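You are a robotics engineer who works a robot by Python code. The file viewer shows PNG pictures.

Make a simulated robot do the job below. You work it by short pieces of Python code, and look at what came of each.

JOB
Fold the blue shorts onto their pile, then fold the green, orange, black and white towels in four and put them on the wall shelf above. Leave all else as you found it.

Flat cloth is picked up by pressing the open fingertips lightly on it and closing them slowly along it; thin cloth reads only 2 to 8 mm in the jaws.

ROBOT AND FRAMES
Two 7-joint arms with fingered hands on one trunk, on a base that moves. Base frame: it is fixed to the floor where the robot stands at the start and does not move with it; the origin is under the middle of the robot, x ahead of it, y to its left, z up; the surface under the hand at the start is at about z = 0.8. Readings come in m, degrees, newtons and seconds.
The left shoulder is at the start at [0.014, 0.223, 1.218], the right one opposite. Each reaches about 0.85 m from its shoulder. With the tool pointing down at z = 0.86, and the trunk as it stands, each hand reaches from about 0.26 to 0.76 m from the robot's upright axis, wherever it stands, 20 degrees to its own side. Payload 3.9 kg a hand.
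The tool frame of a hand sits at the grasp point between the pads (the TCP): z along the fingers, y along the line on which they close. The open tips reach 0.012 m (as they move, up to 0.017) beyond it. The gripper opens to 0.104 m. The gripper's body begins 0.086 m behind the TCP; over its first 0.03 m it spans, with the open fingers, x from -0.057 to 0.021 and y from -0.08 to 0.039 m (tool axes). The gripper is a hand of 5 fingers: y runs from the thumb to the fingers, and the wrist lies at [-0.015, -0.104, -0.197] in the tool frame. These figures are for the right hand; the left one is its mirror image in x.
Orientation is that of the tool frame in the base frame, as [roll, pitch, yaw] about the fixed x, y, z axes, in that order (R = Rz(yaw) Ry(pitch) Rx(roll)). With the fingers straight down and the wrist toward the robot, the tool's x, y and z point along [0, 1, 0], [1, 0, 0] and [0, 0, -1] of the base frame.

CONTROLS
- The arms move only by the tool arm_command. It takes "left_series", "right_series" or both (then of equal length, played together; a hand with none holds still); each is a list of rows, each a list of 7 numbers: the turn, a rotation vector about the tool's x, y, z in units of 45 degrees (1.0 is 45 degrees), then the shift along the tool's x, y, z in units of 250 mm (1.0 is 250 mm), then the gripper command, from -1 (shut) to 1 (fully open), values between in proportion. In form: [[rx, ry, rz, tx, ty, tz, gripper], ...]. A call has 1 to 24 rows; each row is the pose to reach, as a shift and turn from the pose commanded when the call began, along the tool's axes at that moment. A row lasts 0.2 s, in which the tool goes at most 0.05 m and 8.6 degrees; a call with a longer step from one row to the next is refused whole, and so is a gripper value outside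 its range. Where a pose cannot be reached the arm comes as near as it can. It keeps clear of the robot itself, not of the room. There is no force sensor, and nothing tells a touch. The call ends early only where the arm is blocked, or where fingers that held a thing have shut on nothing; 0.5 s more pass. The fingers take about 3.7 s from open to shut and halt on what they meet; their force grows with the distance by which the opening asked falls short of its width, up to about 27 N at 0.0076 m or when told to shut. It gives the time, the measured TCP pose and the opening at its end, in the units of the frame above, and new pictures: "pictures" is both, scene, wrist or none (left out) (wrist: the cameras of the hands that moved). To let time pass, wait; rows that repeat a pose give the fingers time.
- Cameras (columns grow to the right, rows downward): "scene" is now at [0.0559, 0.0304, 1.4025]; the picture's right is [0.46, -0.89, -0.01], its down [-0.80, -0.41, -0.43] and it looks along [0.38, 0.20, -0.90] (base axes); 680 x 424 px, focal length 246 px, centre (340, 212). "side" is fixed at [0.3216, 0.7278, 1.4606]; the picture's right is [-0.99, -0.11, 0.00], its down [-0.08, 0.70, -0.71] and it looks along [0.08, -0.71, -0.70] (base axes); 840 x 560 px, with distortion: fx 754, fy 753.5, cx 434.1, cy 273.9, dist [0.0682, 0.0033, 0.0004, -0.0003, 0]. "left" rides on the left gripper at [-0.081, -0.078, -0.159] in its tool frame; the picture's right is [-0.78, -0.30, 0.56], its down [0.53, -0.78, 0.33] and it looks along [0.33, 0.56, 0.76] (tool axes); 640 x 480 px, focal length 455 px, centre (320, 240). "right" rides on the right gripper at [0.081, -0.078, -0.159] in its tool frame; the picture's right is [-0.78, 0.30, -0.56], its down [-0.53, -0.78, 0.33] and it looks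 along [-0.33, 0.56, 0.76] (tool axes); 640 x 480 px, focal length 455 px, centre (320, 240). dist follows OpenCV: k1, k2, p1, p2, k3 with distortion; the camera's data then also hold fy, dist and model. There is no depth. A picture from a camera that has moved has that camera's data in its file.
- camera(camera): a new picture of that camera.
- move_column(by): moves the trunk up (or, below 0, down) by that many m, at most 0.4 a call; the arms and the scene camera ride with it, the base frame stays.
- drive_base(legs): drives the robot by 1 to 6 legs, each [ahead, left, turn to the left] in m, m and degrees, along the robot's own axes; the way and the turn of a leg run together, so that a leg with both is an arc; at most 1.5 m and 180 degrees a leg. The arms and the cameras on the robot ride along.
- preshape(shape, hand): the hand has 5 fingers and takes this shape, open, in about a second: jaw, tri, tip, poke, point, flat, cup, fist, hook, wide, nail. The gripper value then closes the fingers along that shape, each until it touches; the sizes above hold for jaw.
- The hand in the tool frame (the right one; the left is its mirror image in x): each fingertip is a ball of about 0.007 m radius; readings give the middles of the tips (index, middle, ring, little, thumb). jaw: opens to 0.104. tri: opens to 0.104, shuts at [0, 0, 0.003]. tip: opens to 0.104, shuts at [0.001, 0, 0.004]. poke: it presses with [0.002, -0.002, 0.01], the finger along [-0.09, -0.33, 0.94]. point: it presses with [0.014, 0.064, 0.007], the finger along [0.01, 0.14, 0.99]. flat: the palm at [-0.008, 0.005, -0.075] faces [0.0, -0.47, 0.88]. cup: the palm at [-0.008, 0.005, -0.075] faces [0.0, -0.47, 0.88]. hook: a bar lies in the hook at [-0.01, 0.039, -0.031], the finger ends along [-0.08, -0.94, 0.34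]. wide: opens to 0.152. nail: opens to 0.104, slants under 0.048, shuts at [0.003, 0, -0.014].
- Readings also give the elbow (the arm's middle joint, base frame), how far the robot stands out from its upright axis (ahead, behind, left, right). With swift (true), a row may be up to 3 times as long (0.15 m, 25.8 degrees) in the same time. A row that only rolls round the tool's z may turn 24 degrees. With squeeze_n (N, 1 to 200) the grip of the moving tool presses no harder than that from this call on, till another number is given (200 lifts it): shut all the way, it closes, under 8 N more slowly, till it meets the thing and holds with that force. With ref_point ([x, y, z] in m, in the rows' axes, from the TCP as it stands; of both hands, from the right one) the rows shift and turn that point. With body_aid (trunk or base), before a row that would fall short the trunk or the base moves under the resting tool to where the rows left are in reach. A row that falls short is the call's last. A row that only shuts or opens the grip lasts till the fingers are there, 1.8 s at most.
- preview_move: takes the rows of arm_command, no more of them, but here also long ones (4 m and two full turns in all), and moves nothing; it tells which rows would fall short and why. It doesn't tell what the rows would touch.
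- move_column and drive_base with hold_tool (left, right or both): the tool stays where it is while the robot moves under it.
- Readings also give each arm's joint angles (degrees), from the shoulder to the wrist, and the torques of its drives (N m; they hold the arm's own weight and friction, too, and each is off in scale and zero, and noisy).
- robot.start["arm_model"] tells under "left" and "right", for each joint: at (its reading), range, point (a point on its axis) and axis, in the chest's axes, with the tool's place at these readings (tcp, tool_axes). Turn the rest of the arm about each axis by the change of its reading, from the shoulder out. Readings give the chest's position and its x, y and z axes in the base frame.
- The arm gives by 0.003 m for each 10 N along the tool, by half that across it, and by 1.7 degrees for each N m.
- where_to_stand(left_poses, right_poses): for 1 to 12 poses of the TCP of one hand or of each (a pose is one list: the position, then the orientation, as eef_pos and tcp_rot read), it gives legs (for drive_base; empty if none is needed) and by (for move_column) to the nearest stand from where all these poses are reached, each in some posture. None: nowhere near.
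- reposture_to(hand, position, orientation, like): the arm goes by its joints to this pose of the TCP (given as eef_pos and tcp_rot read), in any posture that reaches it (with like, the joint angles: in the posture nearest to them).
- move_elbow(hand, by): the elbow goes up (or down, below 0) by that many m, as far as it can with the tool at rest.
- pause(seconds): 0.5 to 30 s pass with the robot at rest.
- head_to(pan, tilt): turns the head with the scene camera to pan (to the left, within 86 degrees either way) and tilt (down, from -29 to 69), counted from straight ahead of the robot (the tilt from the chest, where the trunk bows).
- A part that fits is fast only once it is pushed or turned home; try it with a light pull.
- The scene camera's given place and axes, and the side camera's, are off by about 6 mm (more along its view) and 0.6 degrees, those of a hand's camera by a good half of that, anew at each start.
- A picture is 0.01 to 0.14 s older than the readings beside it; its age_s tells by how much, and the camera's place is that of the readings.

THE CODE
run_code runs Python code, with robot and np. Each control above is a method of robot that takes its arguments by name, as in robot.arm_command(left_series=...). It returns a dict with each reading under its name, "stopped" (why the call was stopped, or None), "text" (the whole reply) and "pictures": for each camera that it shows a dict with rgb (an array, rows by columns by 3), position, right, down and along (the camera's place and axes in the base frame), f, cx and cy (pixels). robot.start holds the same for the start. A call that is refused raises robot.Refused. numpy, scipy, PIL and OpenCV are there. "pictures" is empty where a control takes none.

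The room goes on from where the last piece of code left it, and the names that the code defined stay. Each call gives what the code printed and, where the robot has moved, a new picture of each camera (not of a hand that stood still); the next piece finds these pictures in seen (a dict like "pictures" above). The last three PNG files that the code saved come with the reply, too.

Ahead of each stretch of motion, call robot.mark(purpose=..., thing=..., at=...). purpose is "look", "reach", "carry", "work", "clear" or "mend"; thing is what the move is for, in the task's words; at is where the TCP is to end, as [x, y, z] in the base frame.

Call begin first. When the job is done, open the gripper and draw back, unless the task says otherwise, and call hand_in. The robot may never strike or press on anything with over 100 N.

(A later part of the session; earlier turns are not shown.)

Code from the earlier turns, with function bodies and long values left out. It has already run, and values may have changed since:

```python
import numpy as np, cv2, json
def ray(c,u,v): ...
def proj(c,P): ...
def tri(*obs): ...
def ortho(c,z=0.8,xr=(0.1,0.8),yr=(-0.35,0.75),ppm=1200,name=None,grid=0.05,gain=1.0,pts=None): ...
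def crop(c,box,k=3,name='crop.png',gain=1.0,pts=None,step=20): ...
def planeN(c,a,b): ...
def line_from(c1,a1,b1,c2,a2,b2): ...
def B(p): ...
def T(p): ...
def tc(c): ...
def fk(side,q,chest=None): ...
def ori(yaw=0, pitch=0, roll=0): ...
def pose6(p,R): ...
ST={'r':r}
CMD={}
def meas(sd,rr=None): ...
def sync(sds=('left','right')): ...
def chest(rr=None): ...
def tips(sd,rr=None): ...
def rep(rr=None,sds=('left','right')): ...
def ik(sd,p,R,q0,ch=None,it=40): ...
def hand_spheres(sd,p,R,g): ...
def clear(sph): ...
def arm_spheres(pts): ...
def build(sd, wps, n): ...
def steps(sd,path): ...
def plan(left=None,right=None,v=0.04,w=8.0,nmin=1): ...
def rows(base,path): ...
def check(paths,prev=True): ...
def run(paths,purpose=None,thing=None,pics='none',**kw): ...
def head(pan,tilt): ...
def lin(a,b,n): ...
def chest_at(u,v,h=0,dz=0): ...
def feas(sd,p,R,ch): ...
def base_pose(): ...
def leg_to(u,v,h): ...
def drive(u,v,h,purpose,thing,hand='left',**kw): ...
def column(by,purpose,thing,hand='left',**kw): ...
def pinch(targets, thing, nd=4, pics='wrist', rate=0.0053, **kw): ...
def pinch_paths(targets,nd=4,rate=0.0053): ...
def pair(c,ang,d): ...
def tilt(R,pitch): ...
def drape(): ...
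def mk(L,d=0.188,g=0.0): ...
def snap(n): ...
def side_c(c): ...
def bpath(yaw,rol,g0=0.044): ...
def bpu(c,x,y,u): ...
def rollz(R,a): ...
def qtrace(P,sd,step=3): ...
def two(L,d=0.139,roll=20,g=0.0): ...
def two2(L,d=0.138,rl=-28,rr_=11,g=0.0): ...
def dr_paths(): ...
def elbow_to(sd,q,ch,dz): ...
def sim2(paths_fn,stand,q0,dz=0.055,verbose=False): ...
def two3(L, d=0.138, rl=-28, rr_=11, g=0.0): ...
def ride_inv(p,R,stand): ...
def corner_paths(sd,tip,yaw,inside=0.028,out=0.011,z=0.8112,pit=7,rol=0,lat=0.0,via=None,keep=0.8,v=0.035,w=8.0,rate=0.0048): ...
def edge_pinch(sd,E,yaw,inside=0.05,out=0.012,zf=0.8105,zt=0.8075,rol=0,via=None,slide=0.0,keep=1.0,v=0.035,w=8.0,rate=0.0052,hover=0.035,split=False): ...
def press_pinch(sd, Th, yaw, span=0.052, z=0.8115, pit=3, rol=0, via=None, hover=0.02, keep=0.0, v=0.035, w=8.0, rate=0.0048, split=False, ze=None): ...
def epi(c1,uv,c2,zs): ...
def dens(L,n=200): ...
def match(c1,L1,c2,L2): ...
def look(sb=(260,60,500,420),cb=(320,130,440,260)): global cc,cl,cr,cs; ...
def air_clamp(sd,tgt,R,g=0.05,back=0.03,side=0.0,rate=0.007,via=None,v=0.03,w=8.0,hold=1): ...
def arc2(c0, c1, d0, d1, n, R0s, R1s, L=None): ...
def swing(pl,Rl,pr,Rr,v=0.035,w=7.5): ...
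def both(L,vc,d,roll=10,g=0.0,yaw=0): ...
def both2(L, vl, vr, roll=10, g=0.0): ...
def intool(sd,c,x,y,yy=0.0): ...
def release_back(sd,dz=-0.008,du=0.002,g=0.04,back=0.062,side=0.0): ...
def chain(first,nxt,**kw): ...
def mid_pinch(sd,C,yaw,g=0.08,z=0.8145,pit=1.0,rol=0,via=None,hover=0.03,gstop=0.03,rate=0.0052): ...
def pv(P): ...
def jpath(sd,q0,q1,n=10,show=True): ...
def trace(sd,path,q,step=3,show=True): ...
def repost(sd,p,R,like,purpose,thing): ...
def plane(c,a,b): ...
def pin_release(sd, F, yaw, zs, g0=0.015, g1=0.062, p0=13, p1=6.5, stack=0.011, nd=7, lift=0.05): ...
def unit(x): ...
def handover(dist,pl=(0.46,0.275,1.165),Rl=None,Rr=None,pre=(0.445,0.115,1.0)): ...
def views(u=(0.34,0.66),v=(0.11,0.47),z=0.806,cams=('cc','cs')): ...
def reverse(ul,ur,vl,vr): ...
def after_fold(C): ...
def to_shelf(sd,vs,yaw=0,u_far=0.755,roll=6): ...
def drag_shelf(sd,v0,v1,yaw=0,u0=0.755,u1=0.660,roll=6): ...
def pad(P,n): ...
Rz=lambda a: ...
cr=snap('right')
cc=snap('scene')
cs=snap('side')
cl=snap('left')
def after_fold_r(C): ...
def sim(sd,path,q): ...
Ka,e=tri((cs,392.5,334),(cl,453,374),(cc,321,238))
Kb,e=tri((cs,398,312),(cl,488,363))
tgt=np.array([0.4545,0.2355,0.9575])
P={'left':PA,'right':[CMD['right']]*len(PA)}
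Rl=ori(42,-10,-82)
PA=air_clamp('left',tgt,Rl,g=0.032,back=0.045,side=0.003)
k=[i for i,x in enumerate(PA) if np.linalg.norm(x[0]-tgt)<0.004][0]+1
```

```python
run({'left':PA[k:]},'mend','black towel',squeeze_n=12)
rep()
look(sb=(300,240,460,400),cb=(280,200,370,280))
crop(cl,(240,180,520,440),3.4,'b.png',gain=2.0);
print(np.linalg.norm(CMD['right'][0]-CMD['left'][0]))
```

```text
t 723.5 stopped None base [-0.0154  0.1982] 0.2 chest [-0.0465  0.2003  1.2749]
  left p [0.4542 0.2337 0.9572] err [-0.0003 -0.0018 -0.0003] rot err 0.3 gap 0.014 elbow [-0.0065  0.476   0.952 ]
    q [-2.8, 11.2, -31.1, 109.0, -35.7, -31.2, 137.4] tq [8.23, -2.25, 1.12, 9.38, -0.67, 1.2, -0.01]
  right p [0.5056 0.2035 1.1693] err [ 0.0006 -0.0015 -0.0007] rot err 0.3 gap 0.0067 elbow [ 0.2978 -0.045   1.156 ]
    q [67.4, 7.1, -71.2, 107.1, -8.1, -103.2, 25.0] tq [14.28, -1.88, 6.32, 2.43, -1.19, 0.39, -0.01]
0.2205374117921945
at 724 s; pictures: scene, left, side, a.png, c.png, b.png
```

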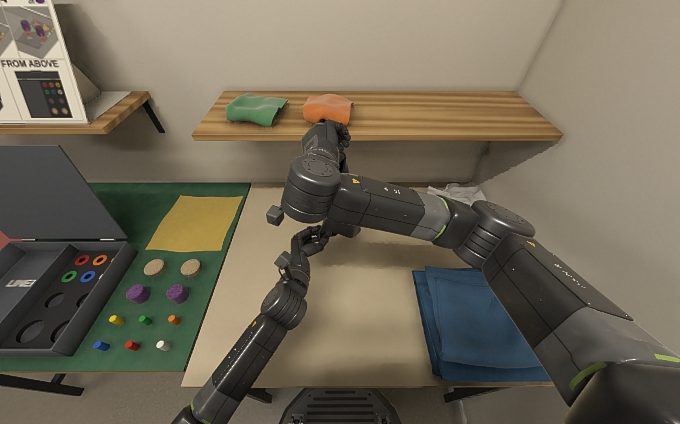

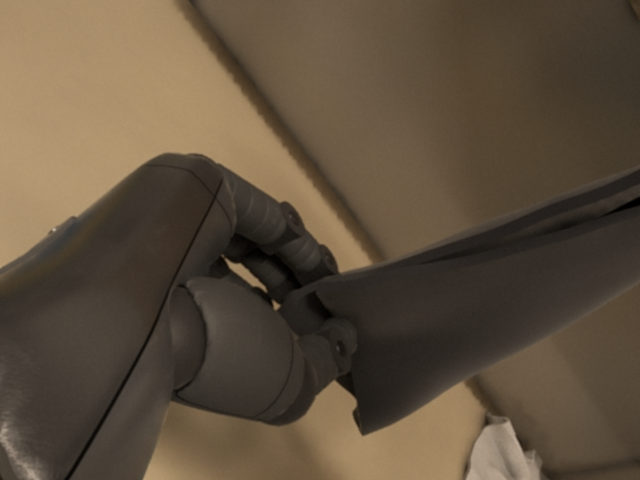

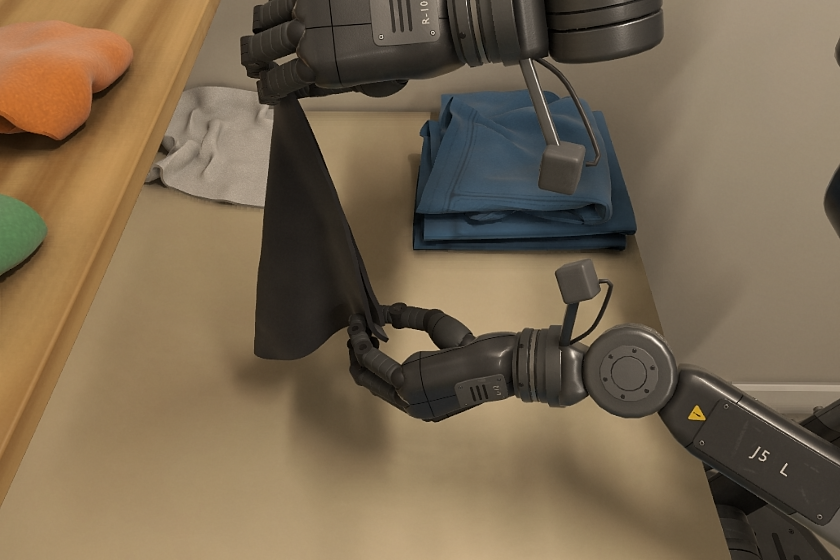

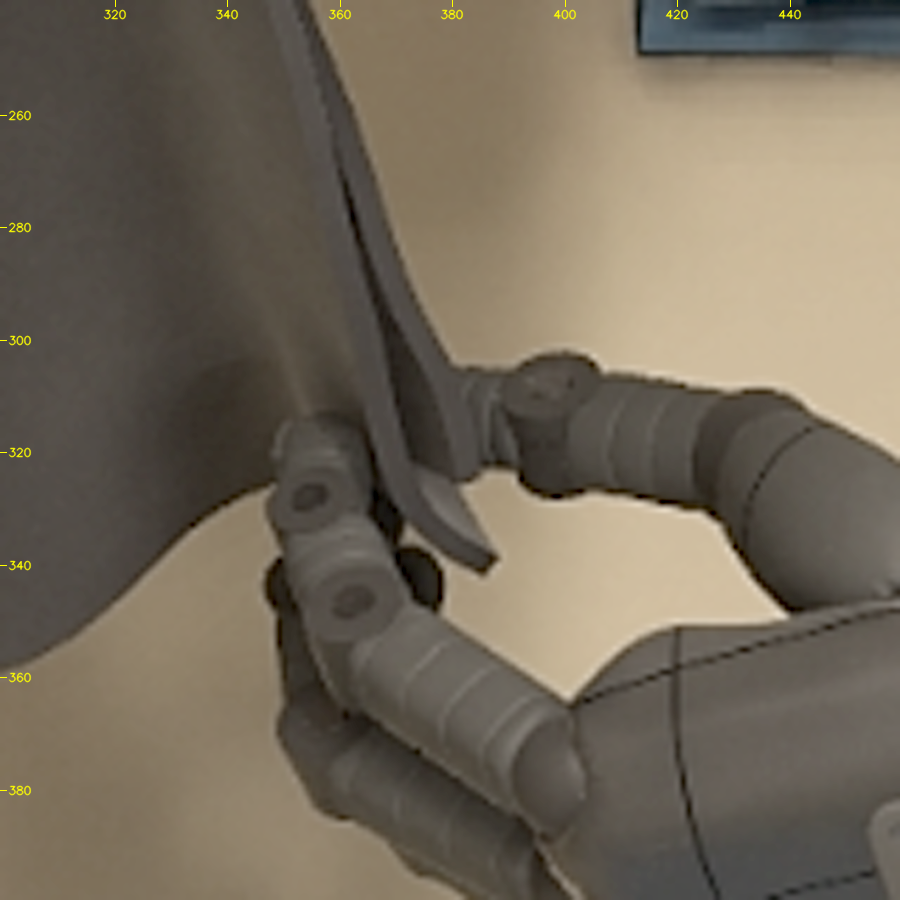

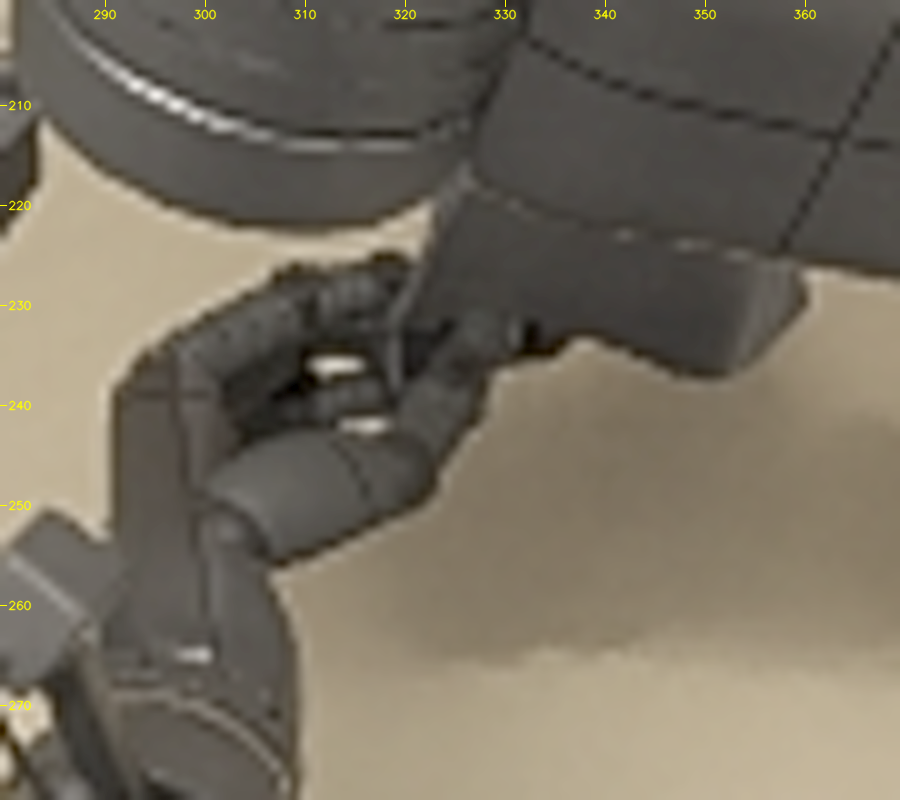

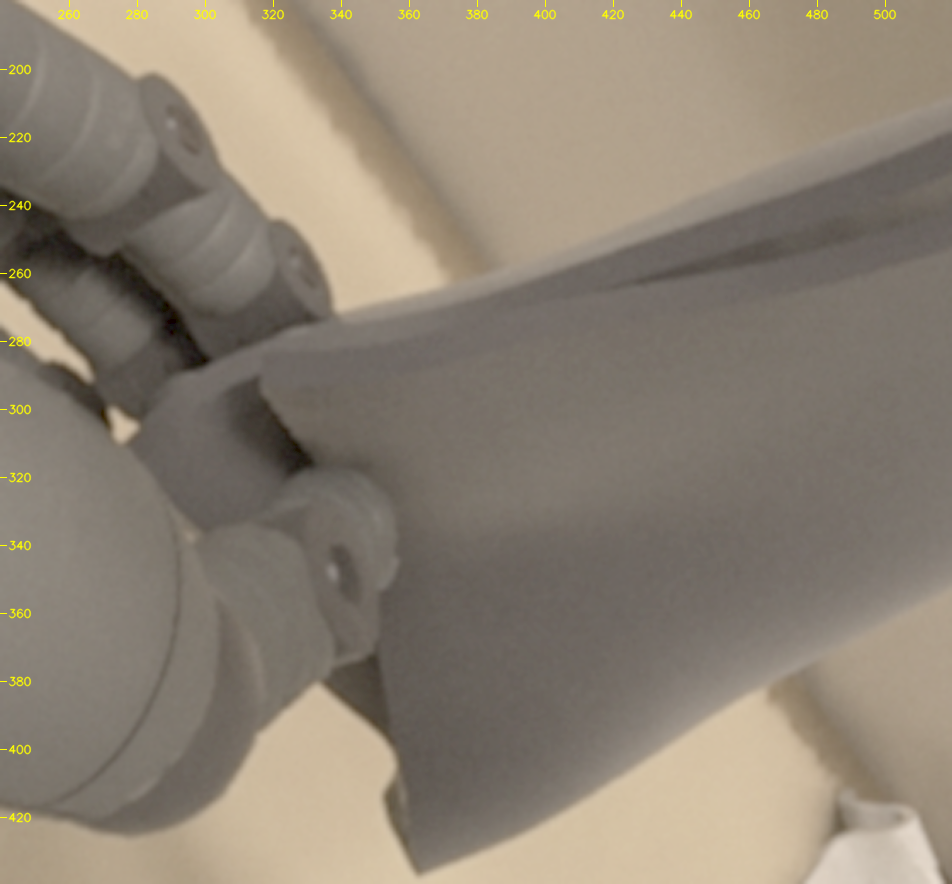

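```python
p,R=meas('left')
for nm,a,b in [('ours tip',(387,340),(275,313)),('other tip',(383,324),(317,291))]:
    x,e=tri((cs,*a),(cl,*b));print(nm,x,e,(R.T@(x-p)).round(4))
for xy in [(317,291),(330,315),(352,372),(355,395),(335,381),(355,398)]: print(xy,intool('left',cl,*xy,-0.003),intool('left',cl,*xy,0.003))
for uv in [(345,327),(335,330),(320,342)]:
    d=ray(cs,*uv);o=R.T@(cs['position']-p);d=R.T@d;print(uv,(o+d*(0.005-o[1])/d[1]).round(4))
print(ST['r']['left_fingertips'])
```

```text
ours tip [0.442  0.2538 0.9517] [0.0002, 0.0002] [ 0.0078  0.0053 -0.0222]
other tip [0.4446 0.2532 0.9726] [0.0004, 0.0004] [-0.0132  0.0032 -0.0229]
(317, 291) [-0.0186 -0.003  -0.0329] [-0.0135  0.003  -0.0227]
(330, 315) [-0.0101 -0.003  -0.0121] [-0.0043  0.003  -0.0003]
(352, 372) [ 0.0231 -0.003   0.0576] [0.0315 0.003  0.075 ]
(355, 395) [ 0.0454 -0.003   0.0967] [0.0556 0.003  0.1173]
(335, 381) [ 0.0343 -0.003   0.0572] [0.0436 0.003  0.0746]
(355, 398) [ 0.0489 -0.003   0.1023] [0.0594 0.003  0.1233]
(345, 327) [0.0572 0.005  0.0675]
(335, 330) [0.0874 0.005  0.1013]
(320, 342) [0.1649 0.005  0.1741]
[[-0.0059, 0.0118, 0.0033], [0.0099, 0.0108, 0.0014], [0.0266, 0.0097, -0.0006], [0.043, 0.0119, -0.0124], [-0.0009, -0.0046, 0.0006]]
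at 724 s; pictures: none, as the robot has not moved
```

```python
p,R,_=CMD['left'];t2=p+R@np.array([0.0085,0.0,-0.003])
PA=[(p,R,0.012),(p*0.7+t2*0.3,R,0.02),(t2,R,0.022),(t2,R,0.022)]+lin((t2,R,0.022),(t2,R,0.0),4)+[(t2,R,0.0)]
run({'left':PA},'mend','black towel',squeeze_n=12)
rep(sds=('left',))
look(sb=(300,240,460,400),cb=(280,200,370,280))
crop(cl,(240,180,520,440),3.4,'b.png',gain=2.0);
print(np.linalg.norm(CMD['right'][0]-CMD['left'][0]))
```

```text
t 726.7 stopped None base [-0.0154  0.1982] 0.2 chest [-0.0465  0.2003  1.2749]
  left p [0.4501 0.2361 0.9499] err [-0.0006 -0.0016  0.0003] rot err 0.3 gap 0.0094 elbow [-0.0137  0.4748  0.951 ]
    q [-4.1, 10.9, -30.4, 108.4, -36.8, -29.6, 138.0] tq [8.05, -2.01, 1.09, 8.95, -0.63, 1.23, -0.05]
0.22930946409698522
at 727 s; pictures: scene, left, side, a.png, c.png, b.png
```

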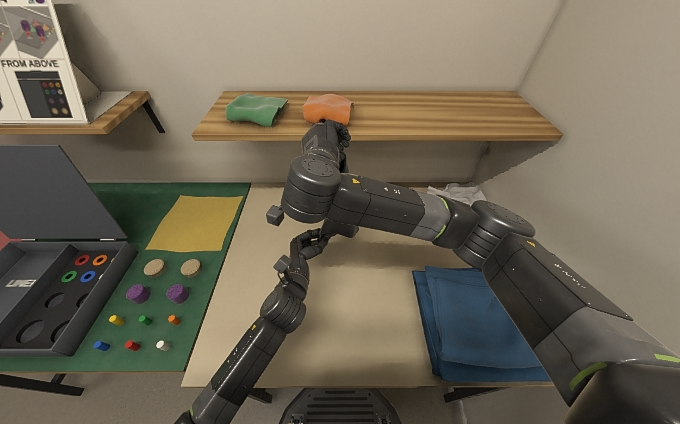

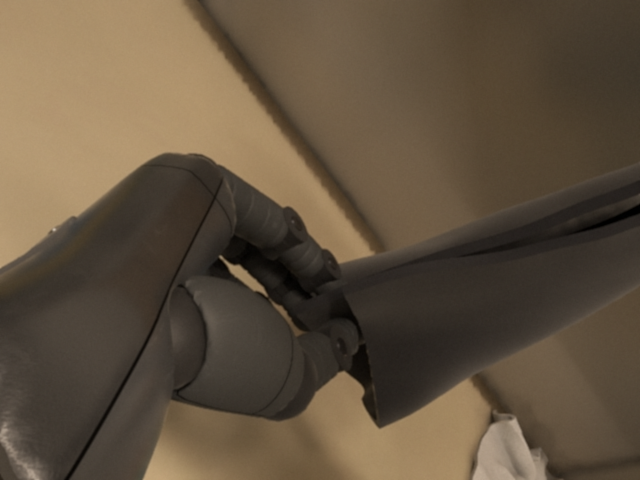

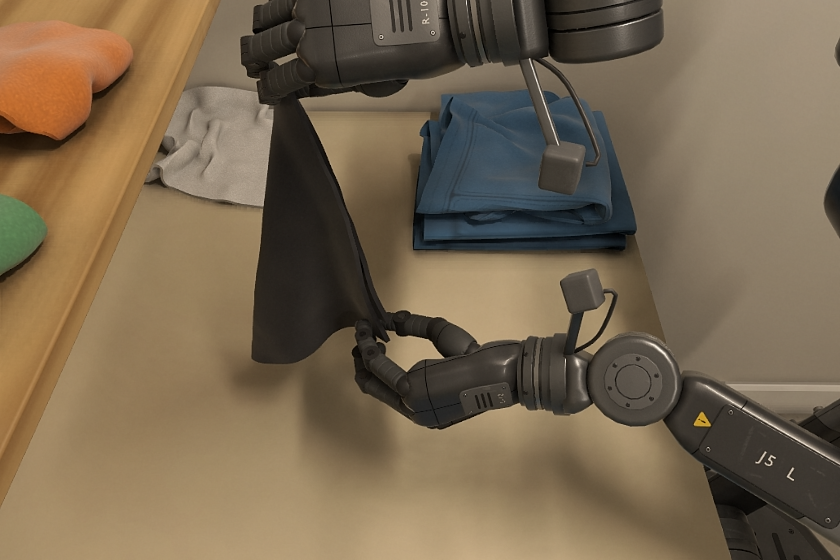

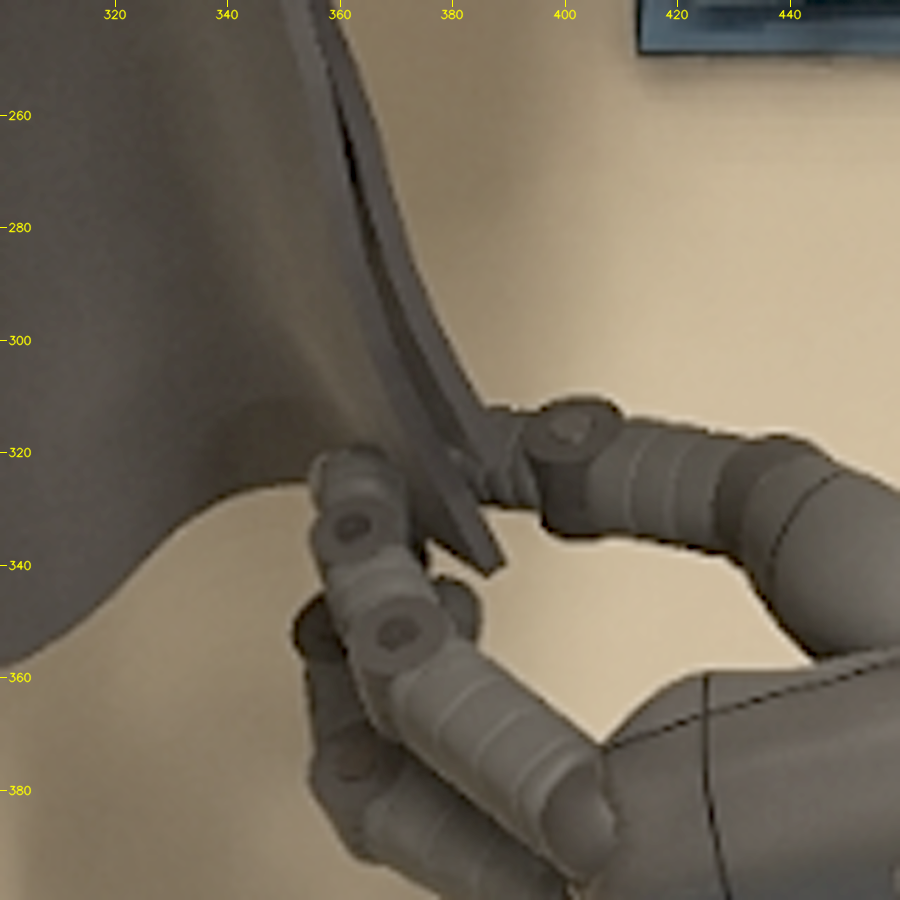

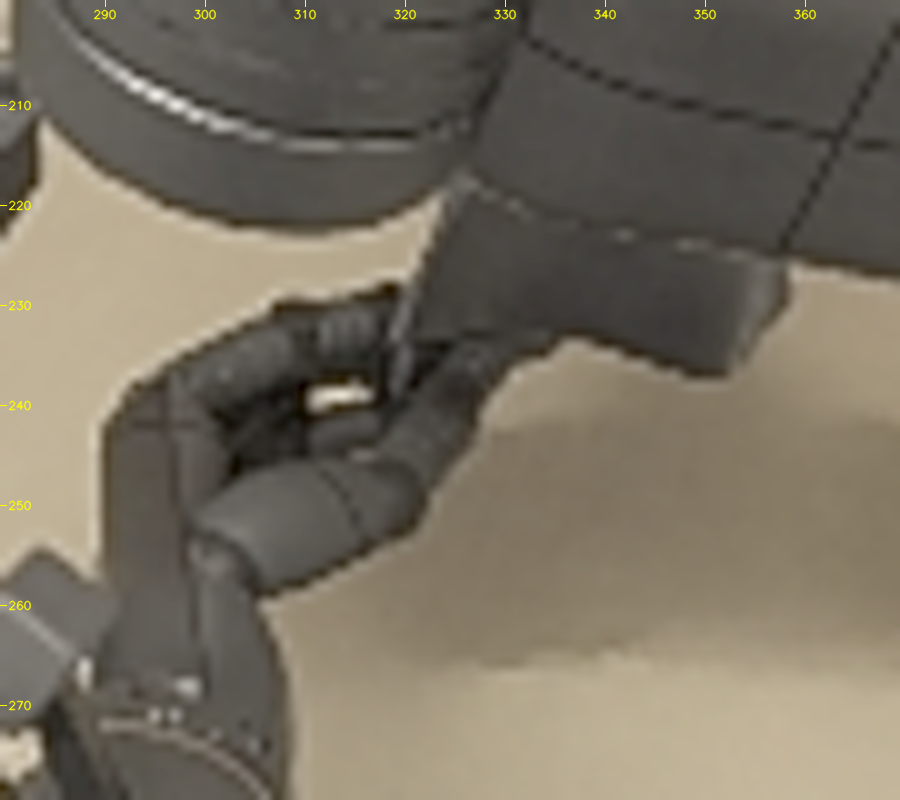

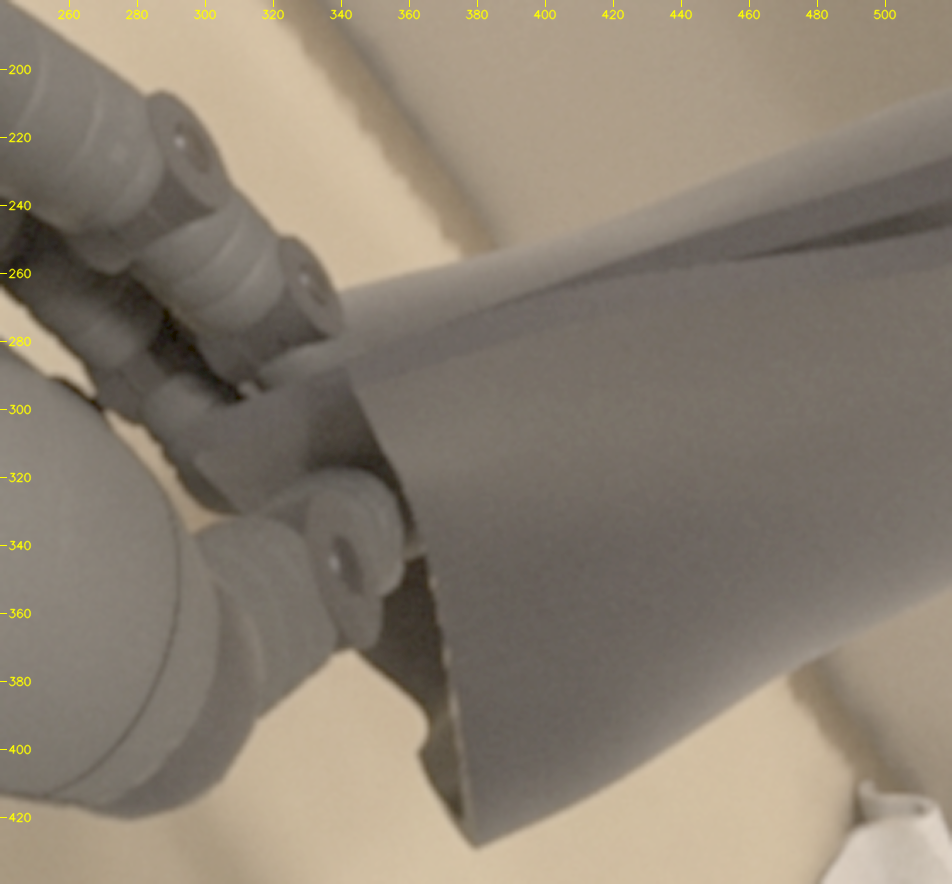

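```python
import inspect
look(sb=(100,0,600,460),cb=(200,40,520,330))
from PIL import Image
Image.fromarray(cr['rgb']).save('b.png')
VC=0.27
P=swing((0.40,VC+0.111,1.06),ori(0,16,-10),(0.40,VC-0.111,1.06),ori(0,16,10))
check(P)
for sd in P: print(qtrace(P,sd,2))
for l,r_ in zip(P['left'],P['right']): print(l[0].round(3),r_[0].round(3),round(np.linalg.norm(l[0]-r_[0]),3))
```

```text
left 14 rows ikerr 0.0000 q [ 43.  60. -52. 139.  26. -74.  72.] elbow [0.122 0.7   1.156] {}
right 14 rows ikerr 0.0003 q [  34.   18.  -46.  132.    3. -100.   56.] elbow [ 0.179 -0.112  1.021] {'pile': (0.071, 'elbow')}
hand-hand (np.float64(0.051842523566055954), 'cam', 'cam')
preview: every row is in reach
left fingertips at the last pose, as now bent (base frame): [[0.363, 0.419, 1.061], [0.363, 0.435, 1.059], [0.357, 0.451, 1.058], [0.354, 0.468, 1.067], [0.348, 0.422, 1.058]]
right fingertips at the last pose, as now bent (base frame): [[0.39, 0.212, 1.06], [0.392, 0.195, 1.057], [0.39, 0.178, 1.055], [0.391, 0.161, 1.065], [0.375, 0.204, 1.057]]
    [-3, 16, -32, 110, -33, -32, 136]
    [1, 27, -36, 116, -25, -38, 129]
    [6, 39, -40, 122, -15, -44, 121]
    [14, 50, -44, 128, -4, -50, 111]
    [24, 57, -47, 133, 7, -57, 99]
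    [33, 60, -50, 136, 17, -64, 86]
    [41, 61, -52, 138, 24, -71, 76]
    [43, 60, -52, 139, 26, -74, 72]
None
    [67, 8, -70, 108, -7, -104, 26]
    [64, 10, -66, 112, -5, -105, 29]
    [60, 12, -61, 117, -3, -106, 33]
    [54, 14, -56, 122, -1, -107, 39]
    [48, 16, -52, 126, 1, -106, 44]
    [41, 17, -49, 130, 2, -103, 50]
    [36, 18, -47, 131, 3, -101, 54]
    [34, 18, -46, 132, 3, -100, 56]
None
[0.447 0.247 0.951] [0.501 0.2   1.169] 0.229
[0.444 0.259 0.954] [0.496 0.194 1.166] 0.229
[0.439 0.273 0.957] [0.49  0.187 1.162] 0.228
[0.435 0.287 0.963] [0.483 0.179 1.157] 0.228
[0.43  0.302 0.97 ] [0.475 0.172 1.15 ] 0.227
[0.426 0.317 0.978] [0.466 0.166 1.142] 0.226
[0.421 0.331 0.988] [0.457 0.16  1.132] 0.226
[0.417 0.343 0.999] [0.447 0.156 1.121] 0.225
[0.413 0.354 1.011] [0.438 0.154 1.109] 0.224
[0.41  0.363 1.023] [0.428 0.153 1.097] 0.224
[0.407 0.37  1.034] [0.42  0.153 1.086] 0.223
[0.404 0.375 1.044] [0.412 0.155 1.076] 0.223
[0.402 0.379 1.053] [0.405 0.157 1.067] 0.222
[0.4   0.381 1.06 ] [0.4   0.159 1.06 ] 0.222
at 728 s; pictures: scene, side, a.png, c.png, b.png
```

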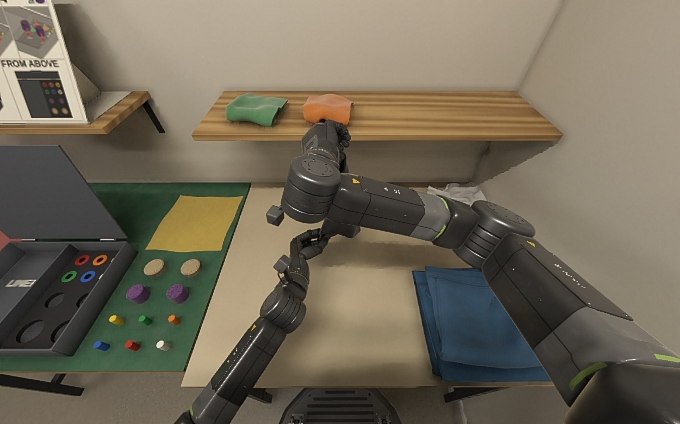

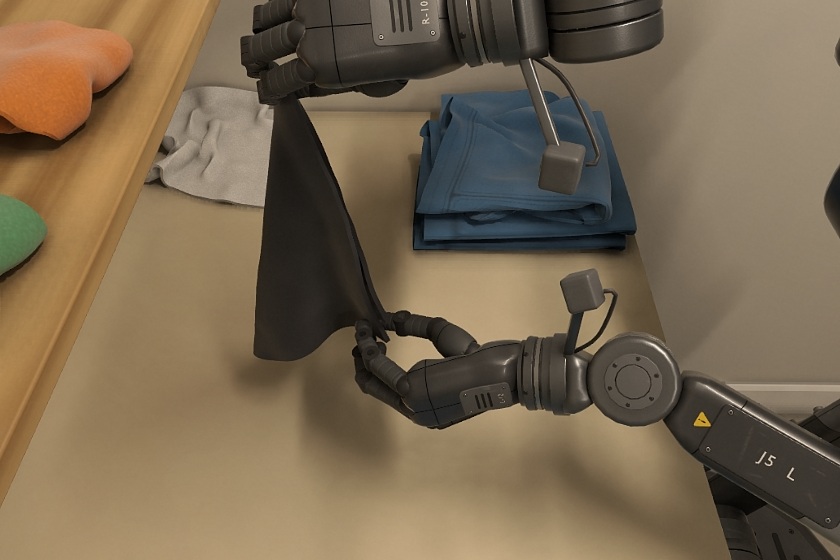

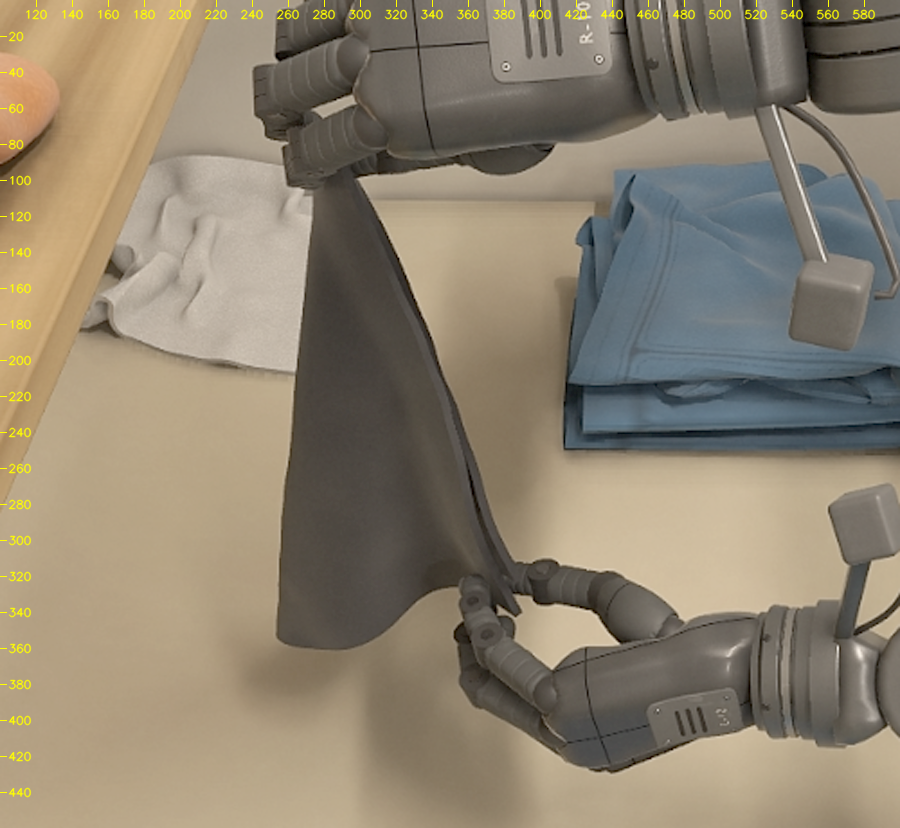

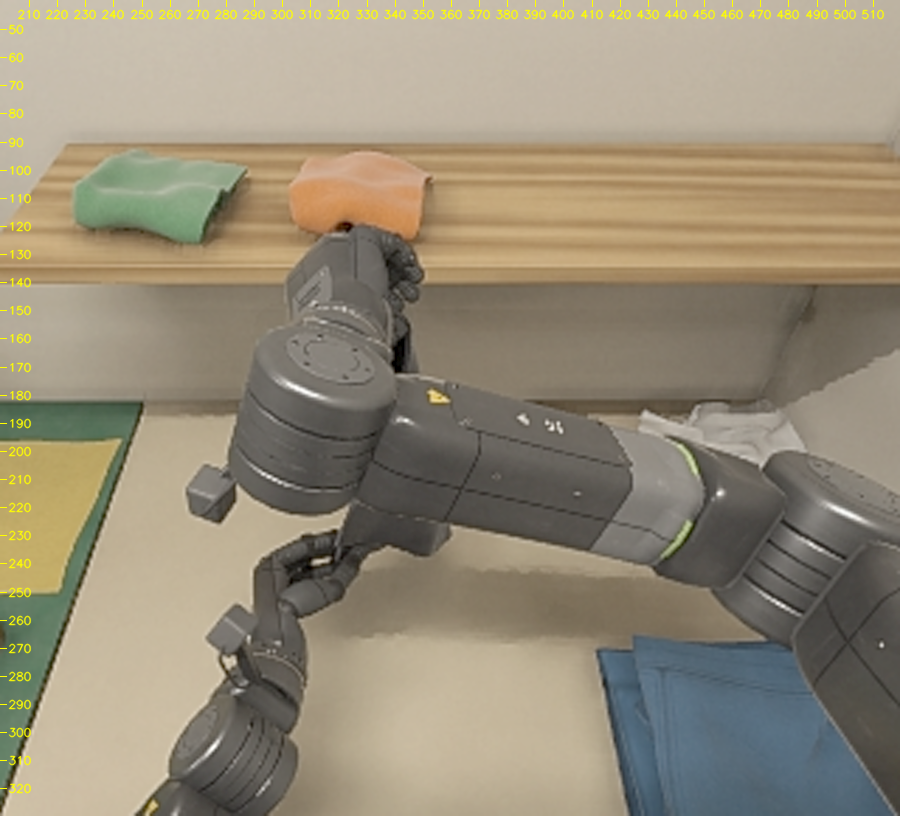

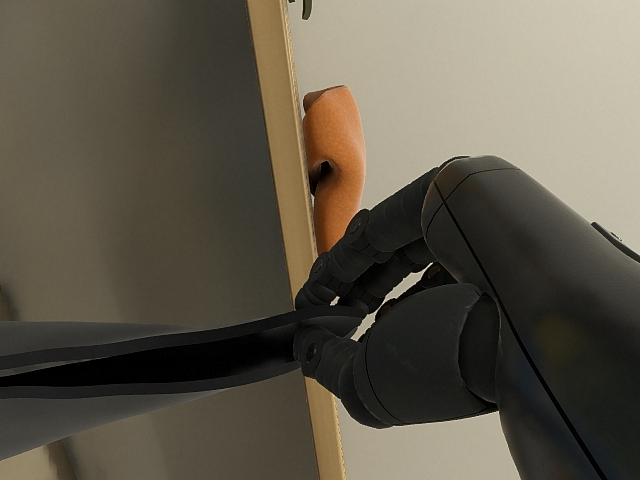

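```python
r=run(P,'work','black towel',main='left');rep()
look(sb=(200,40,620,460),cb=(220,100,420,300))
Image.fromarray(cl['rgb']).save('b.png')
```

```text
t 731.6 stopped None base [-0.0154  0.1982] 0.2 chest [-0.0468  0.2009  1.2756]
  left p [0.3993 0.3794 1.0601] err [-0.0007 -0.0016  0.0001] rot err 0.1 gap 0.0085 elbow [0.122  0.6955 1.148 ]
    q [41.4, 59.0, -50.1, 138.9, 25.5, -75.3, 71.4] tq [12.76, 7.45, 6.2, 2.76, -1.16, 0.86, 0.06]
  right p [0.4007 0.1587 1.0591] err [ 0.0007 -0.0003 -0.0009] rot err 0.4 gap 0.0069 elbow [ 0.1798 -0.1148  1.023 ]
    q [33.9, 18.8, -46.3, 132.1, 3.7, -99.3, 56.2] tq [10.34, -0.77, 4.18, 3.84, -0.67, 0.77, -0.07]
at 732 s; pictures: scene, right, left, side, a.png, c.png, b.png
```

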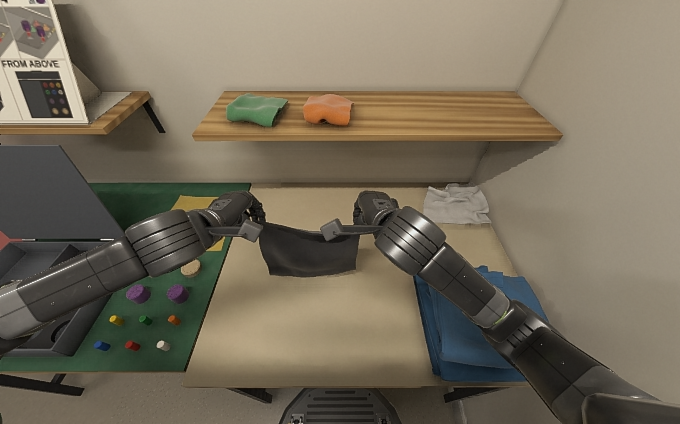

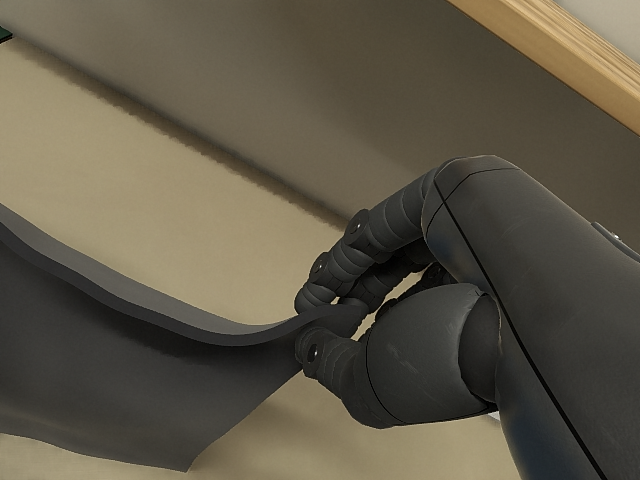

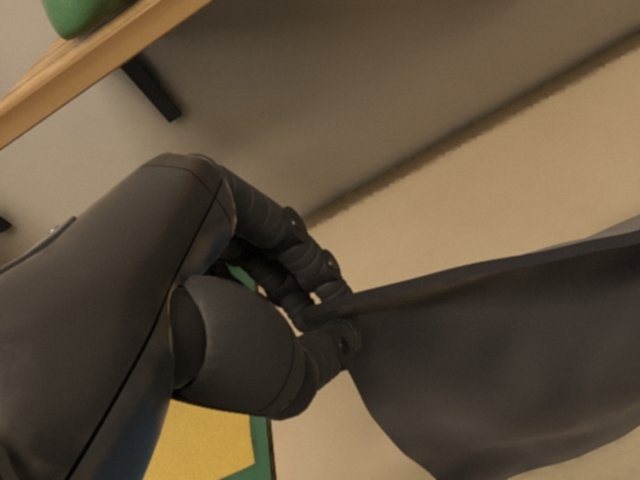

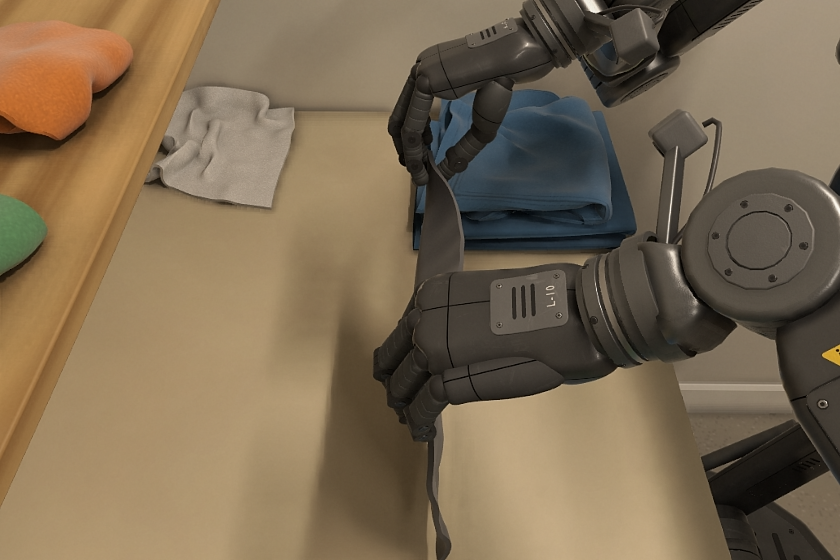

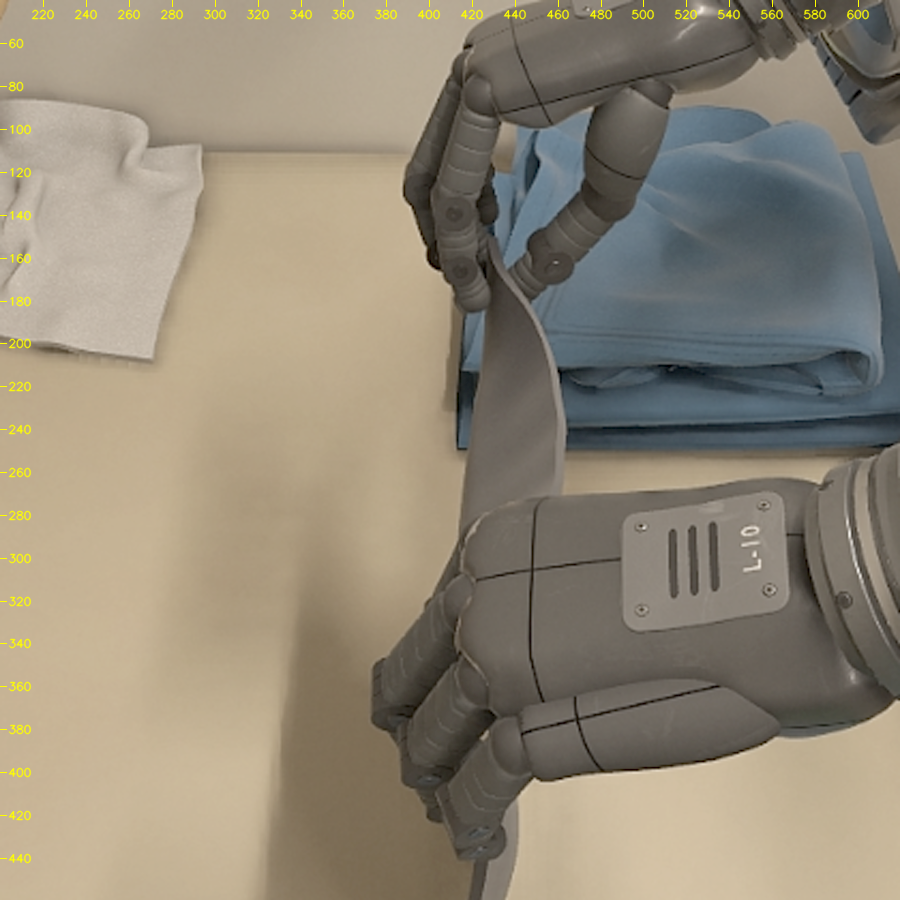

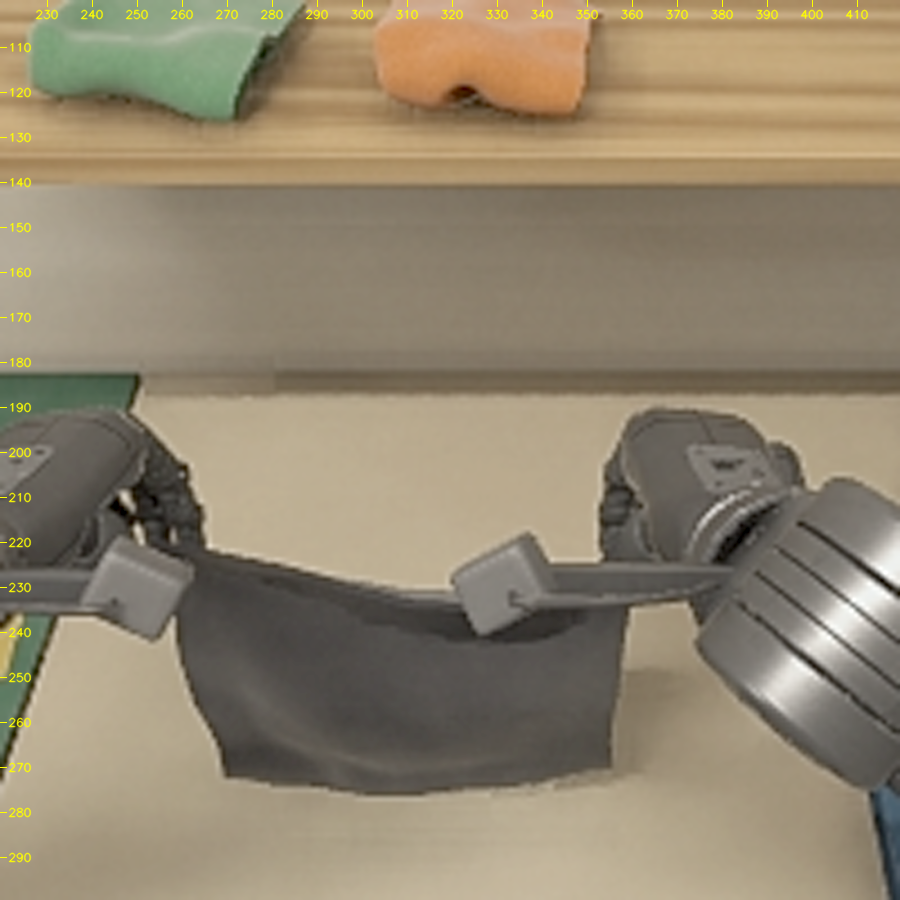

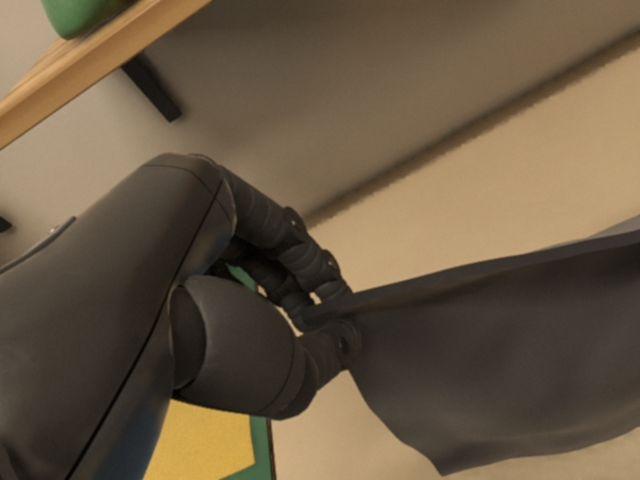

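```python
print(tri((cc,269.5,272),(cl,443,475)))
print(tri((cc,355,270),(cr,188,471)))
print(tri((cs,445,558),(cl,443,475)))
crop(cl,(260,240,420,400),5.5,'a.png',gain=2.2)
crop(cr,(250,250,410,410),5.5,'b.png',gain=2.2)
print(intool('left',cl,303,317),intool('left',cl,347,370),intool('left',cl,355,293))
print(intool('right',cr,365,312),intool('right',cr,303,368),intool('right',cr,295,318))
```

```text
(array([0.4076, 0.402 , 0.8343]), [0.0041, 0.0041])
(array([0.3958, 0.1568, 0.8673]), [0.0031, 0.0031])
(array([0.3985, 0.3988, 0.8491]), [0.0067, 0.0067])
[ 0.0005  0.     -0.0166] [0.0278 0.     0.0599] [-0.0214  0.     -0.0108]
[-0.0033  0.     -0.0297] [-0.0287  0.      0.0519] [0.0068 0.     0.0052]
at 732 s; pictures: a.png, b.png
```

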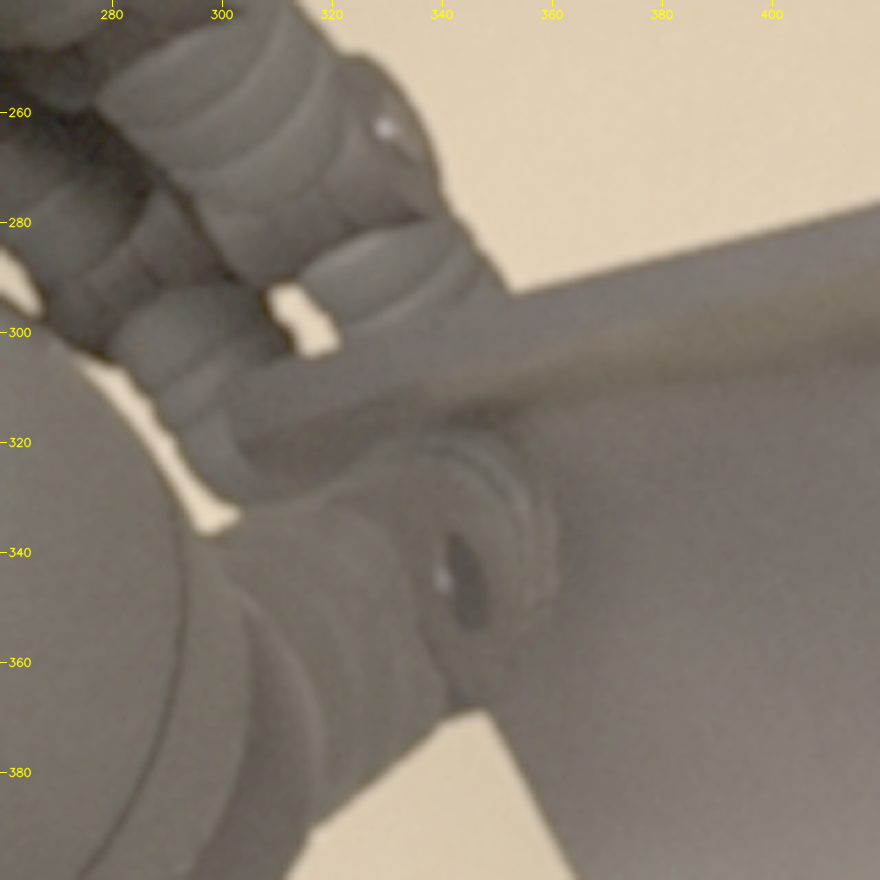

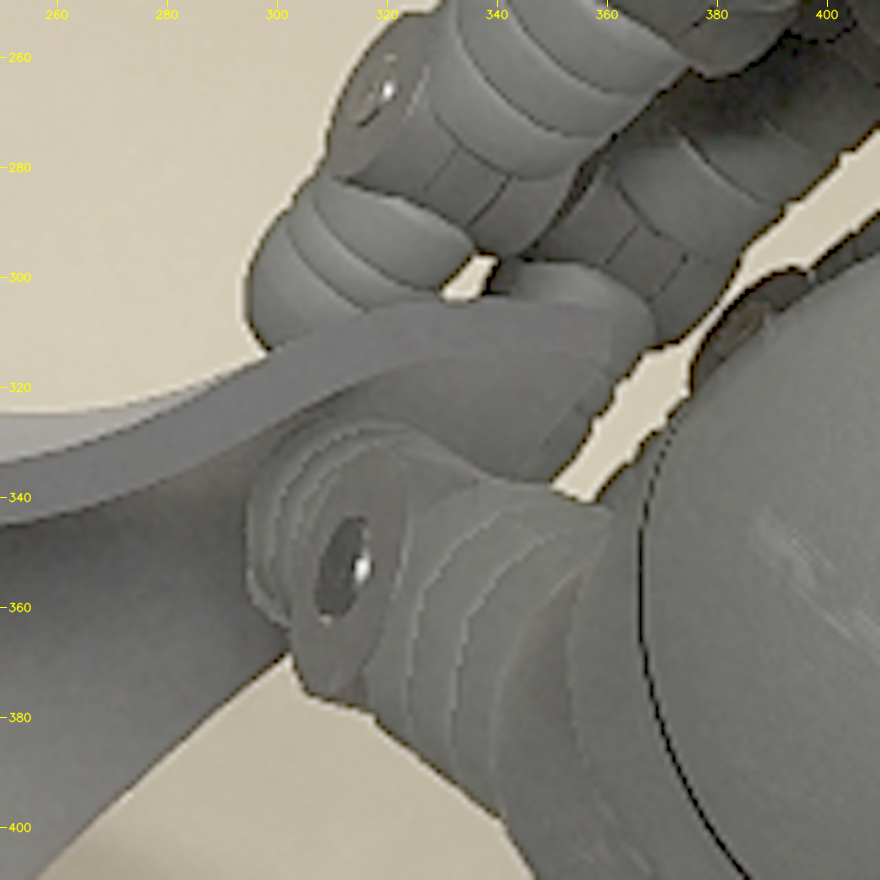

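```python
d=0.226
W=both([(0.407,1.018,16),(0.447,0.997,16),(0.51,0.956,14),(0.58,0.903,14)],VC,d)
offs=[(0,0.012),(0.003,0.011),(0.007,0.007),(0.011,0.003)]
W['left']=[((p[0]+o[0],p[1],p[2]+o[1]),R,g) for (p,R,g),o in zip(W['left'],offs)]
P=plan(**W,v=0.022);check(P)
```

```text
left 15 rows ikerr 0.0003 q [ 46.  36. -59.  83.  24. -44.  55.] elbow [0.195 0.604 1.092] {}
right 15 rows ikerr 0.0003 q [ 38.  14. -48.  81.   6. -56.  52.] elbow [ 0.202 -0.087  1.033] {'pile': (0.062, 'elbow')}
hand-hand (np.float64(0.05520087029106675), 'cam', 'cam')
preview: every row is in reach
left fingertips at the last pose, as now bent (base frame): [[0.553, 0.443, 0.907], [0.553, 0.46, 0.905], [0.547, 0.475, 0.904], [0.545, 0.492, 0.913], [0.537, 0.445, 0.905]]
right fingertips at the last pose, as now bent (base frame): [[0.569, 0.231, 0.903], [0.57, 0.214, 0.9], [0.569, 0.197, 0.898], [0.57, 0.18, 0.908], [0.554, 0.222, 0.9]]
at 734 s; pictures: scene, side
```

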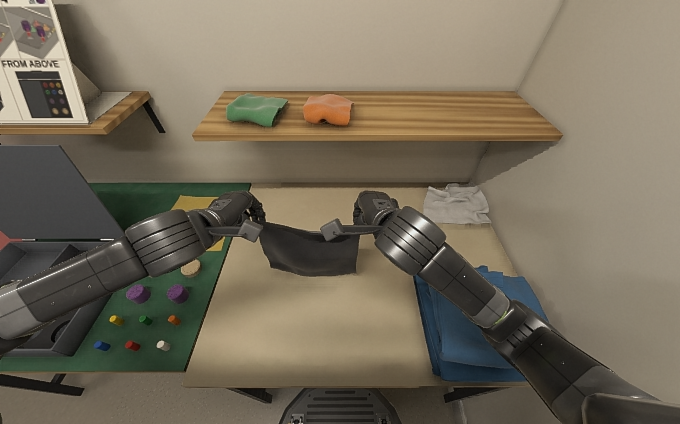

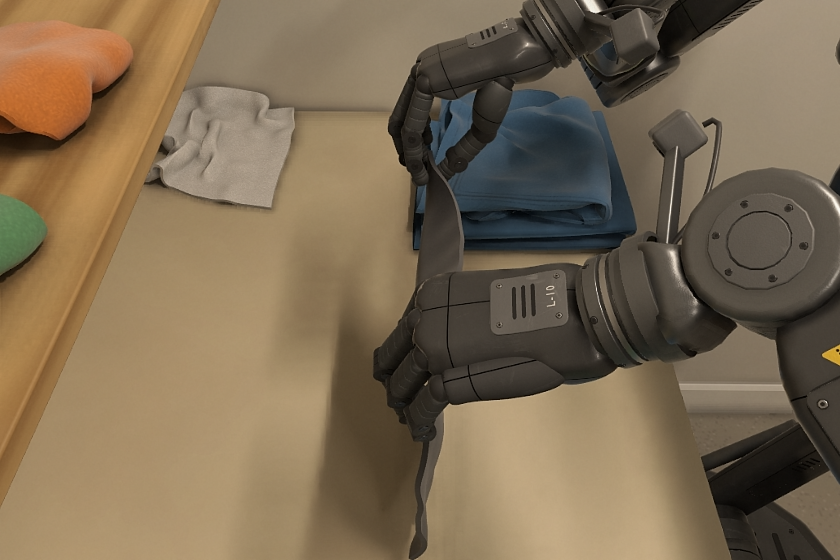

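```python
r=run(P,'work','black towel',main='left');rep()
look(sb=None,cb=None)
views(u=(0.34,0.66),v=(0.10,0.46),cams=('cc','cs','cr'))
```

```text
t 738.1 stopped None base [-0.0154  0.1982] 0.2 chest [-0.0453  0.2007  1.2745]
  left p [0.591  0.3816 0.9061] err [-0.     -0.0014  0.0001] rot err 0.2 gap 0.0085 elbow [0.1939 0.6045 1.091 ]
    q [45.3, 36.6, -58.2, 84.3, 23.3, -44.0, 55.0] tq [20.59, 4.47, 7.08, 4.96, -0.77, 1.01, 0.08]
  right p [0.5806 0.1563 0.9018] err [ 0.0006 -0.0007 -0.0012] rot err 0.1 gap 0.0069 elbow [ 0.2011 -0.0881  1.03  ]
    q [38.1, 13.9, -46.9, 81.4, 5.8, -56.3, 51.5] tq [13.57, -0.04, 4.09, 5.82, -0.7, 0.77, 0.0]
at 738 s; pictures: scene, right, left, side, a.png, b.png, c.png
```

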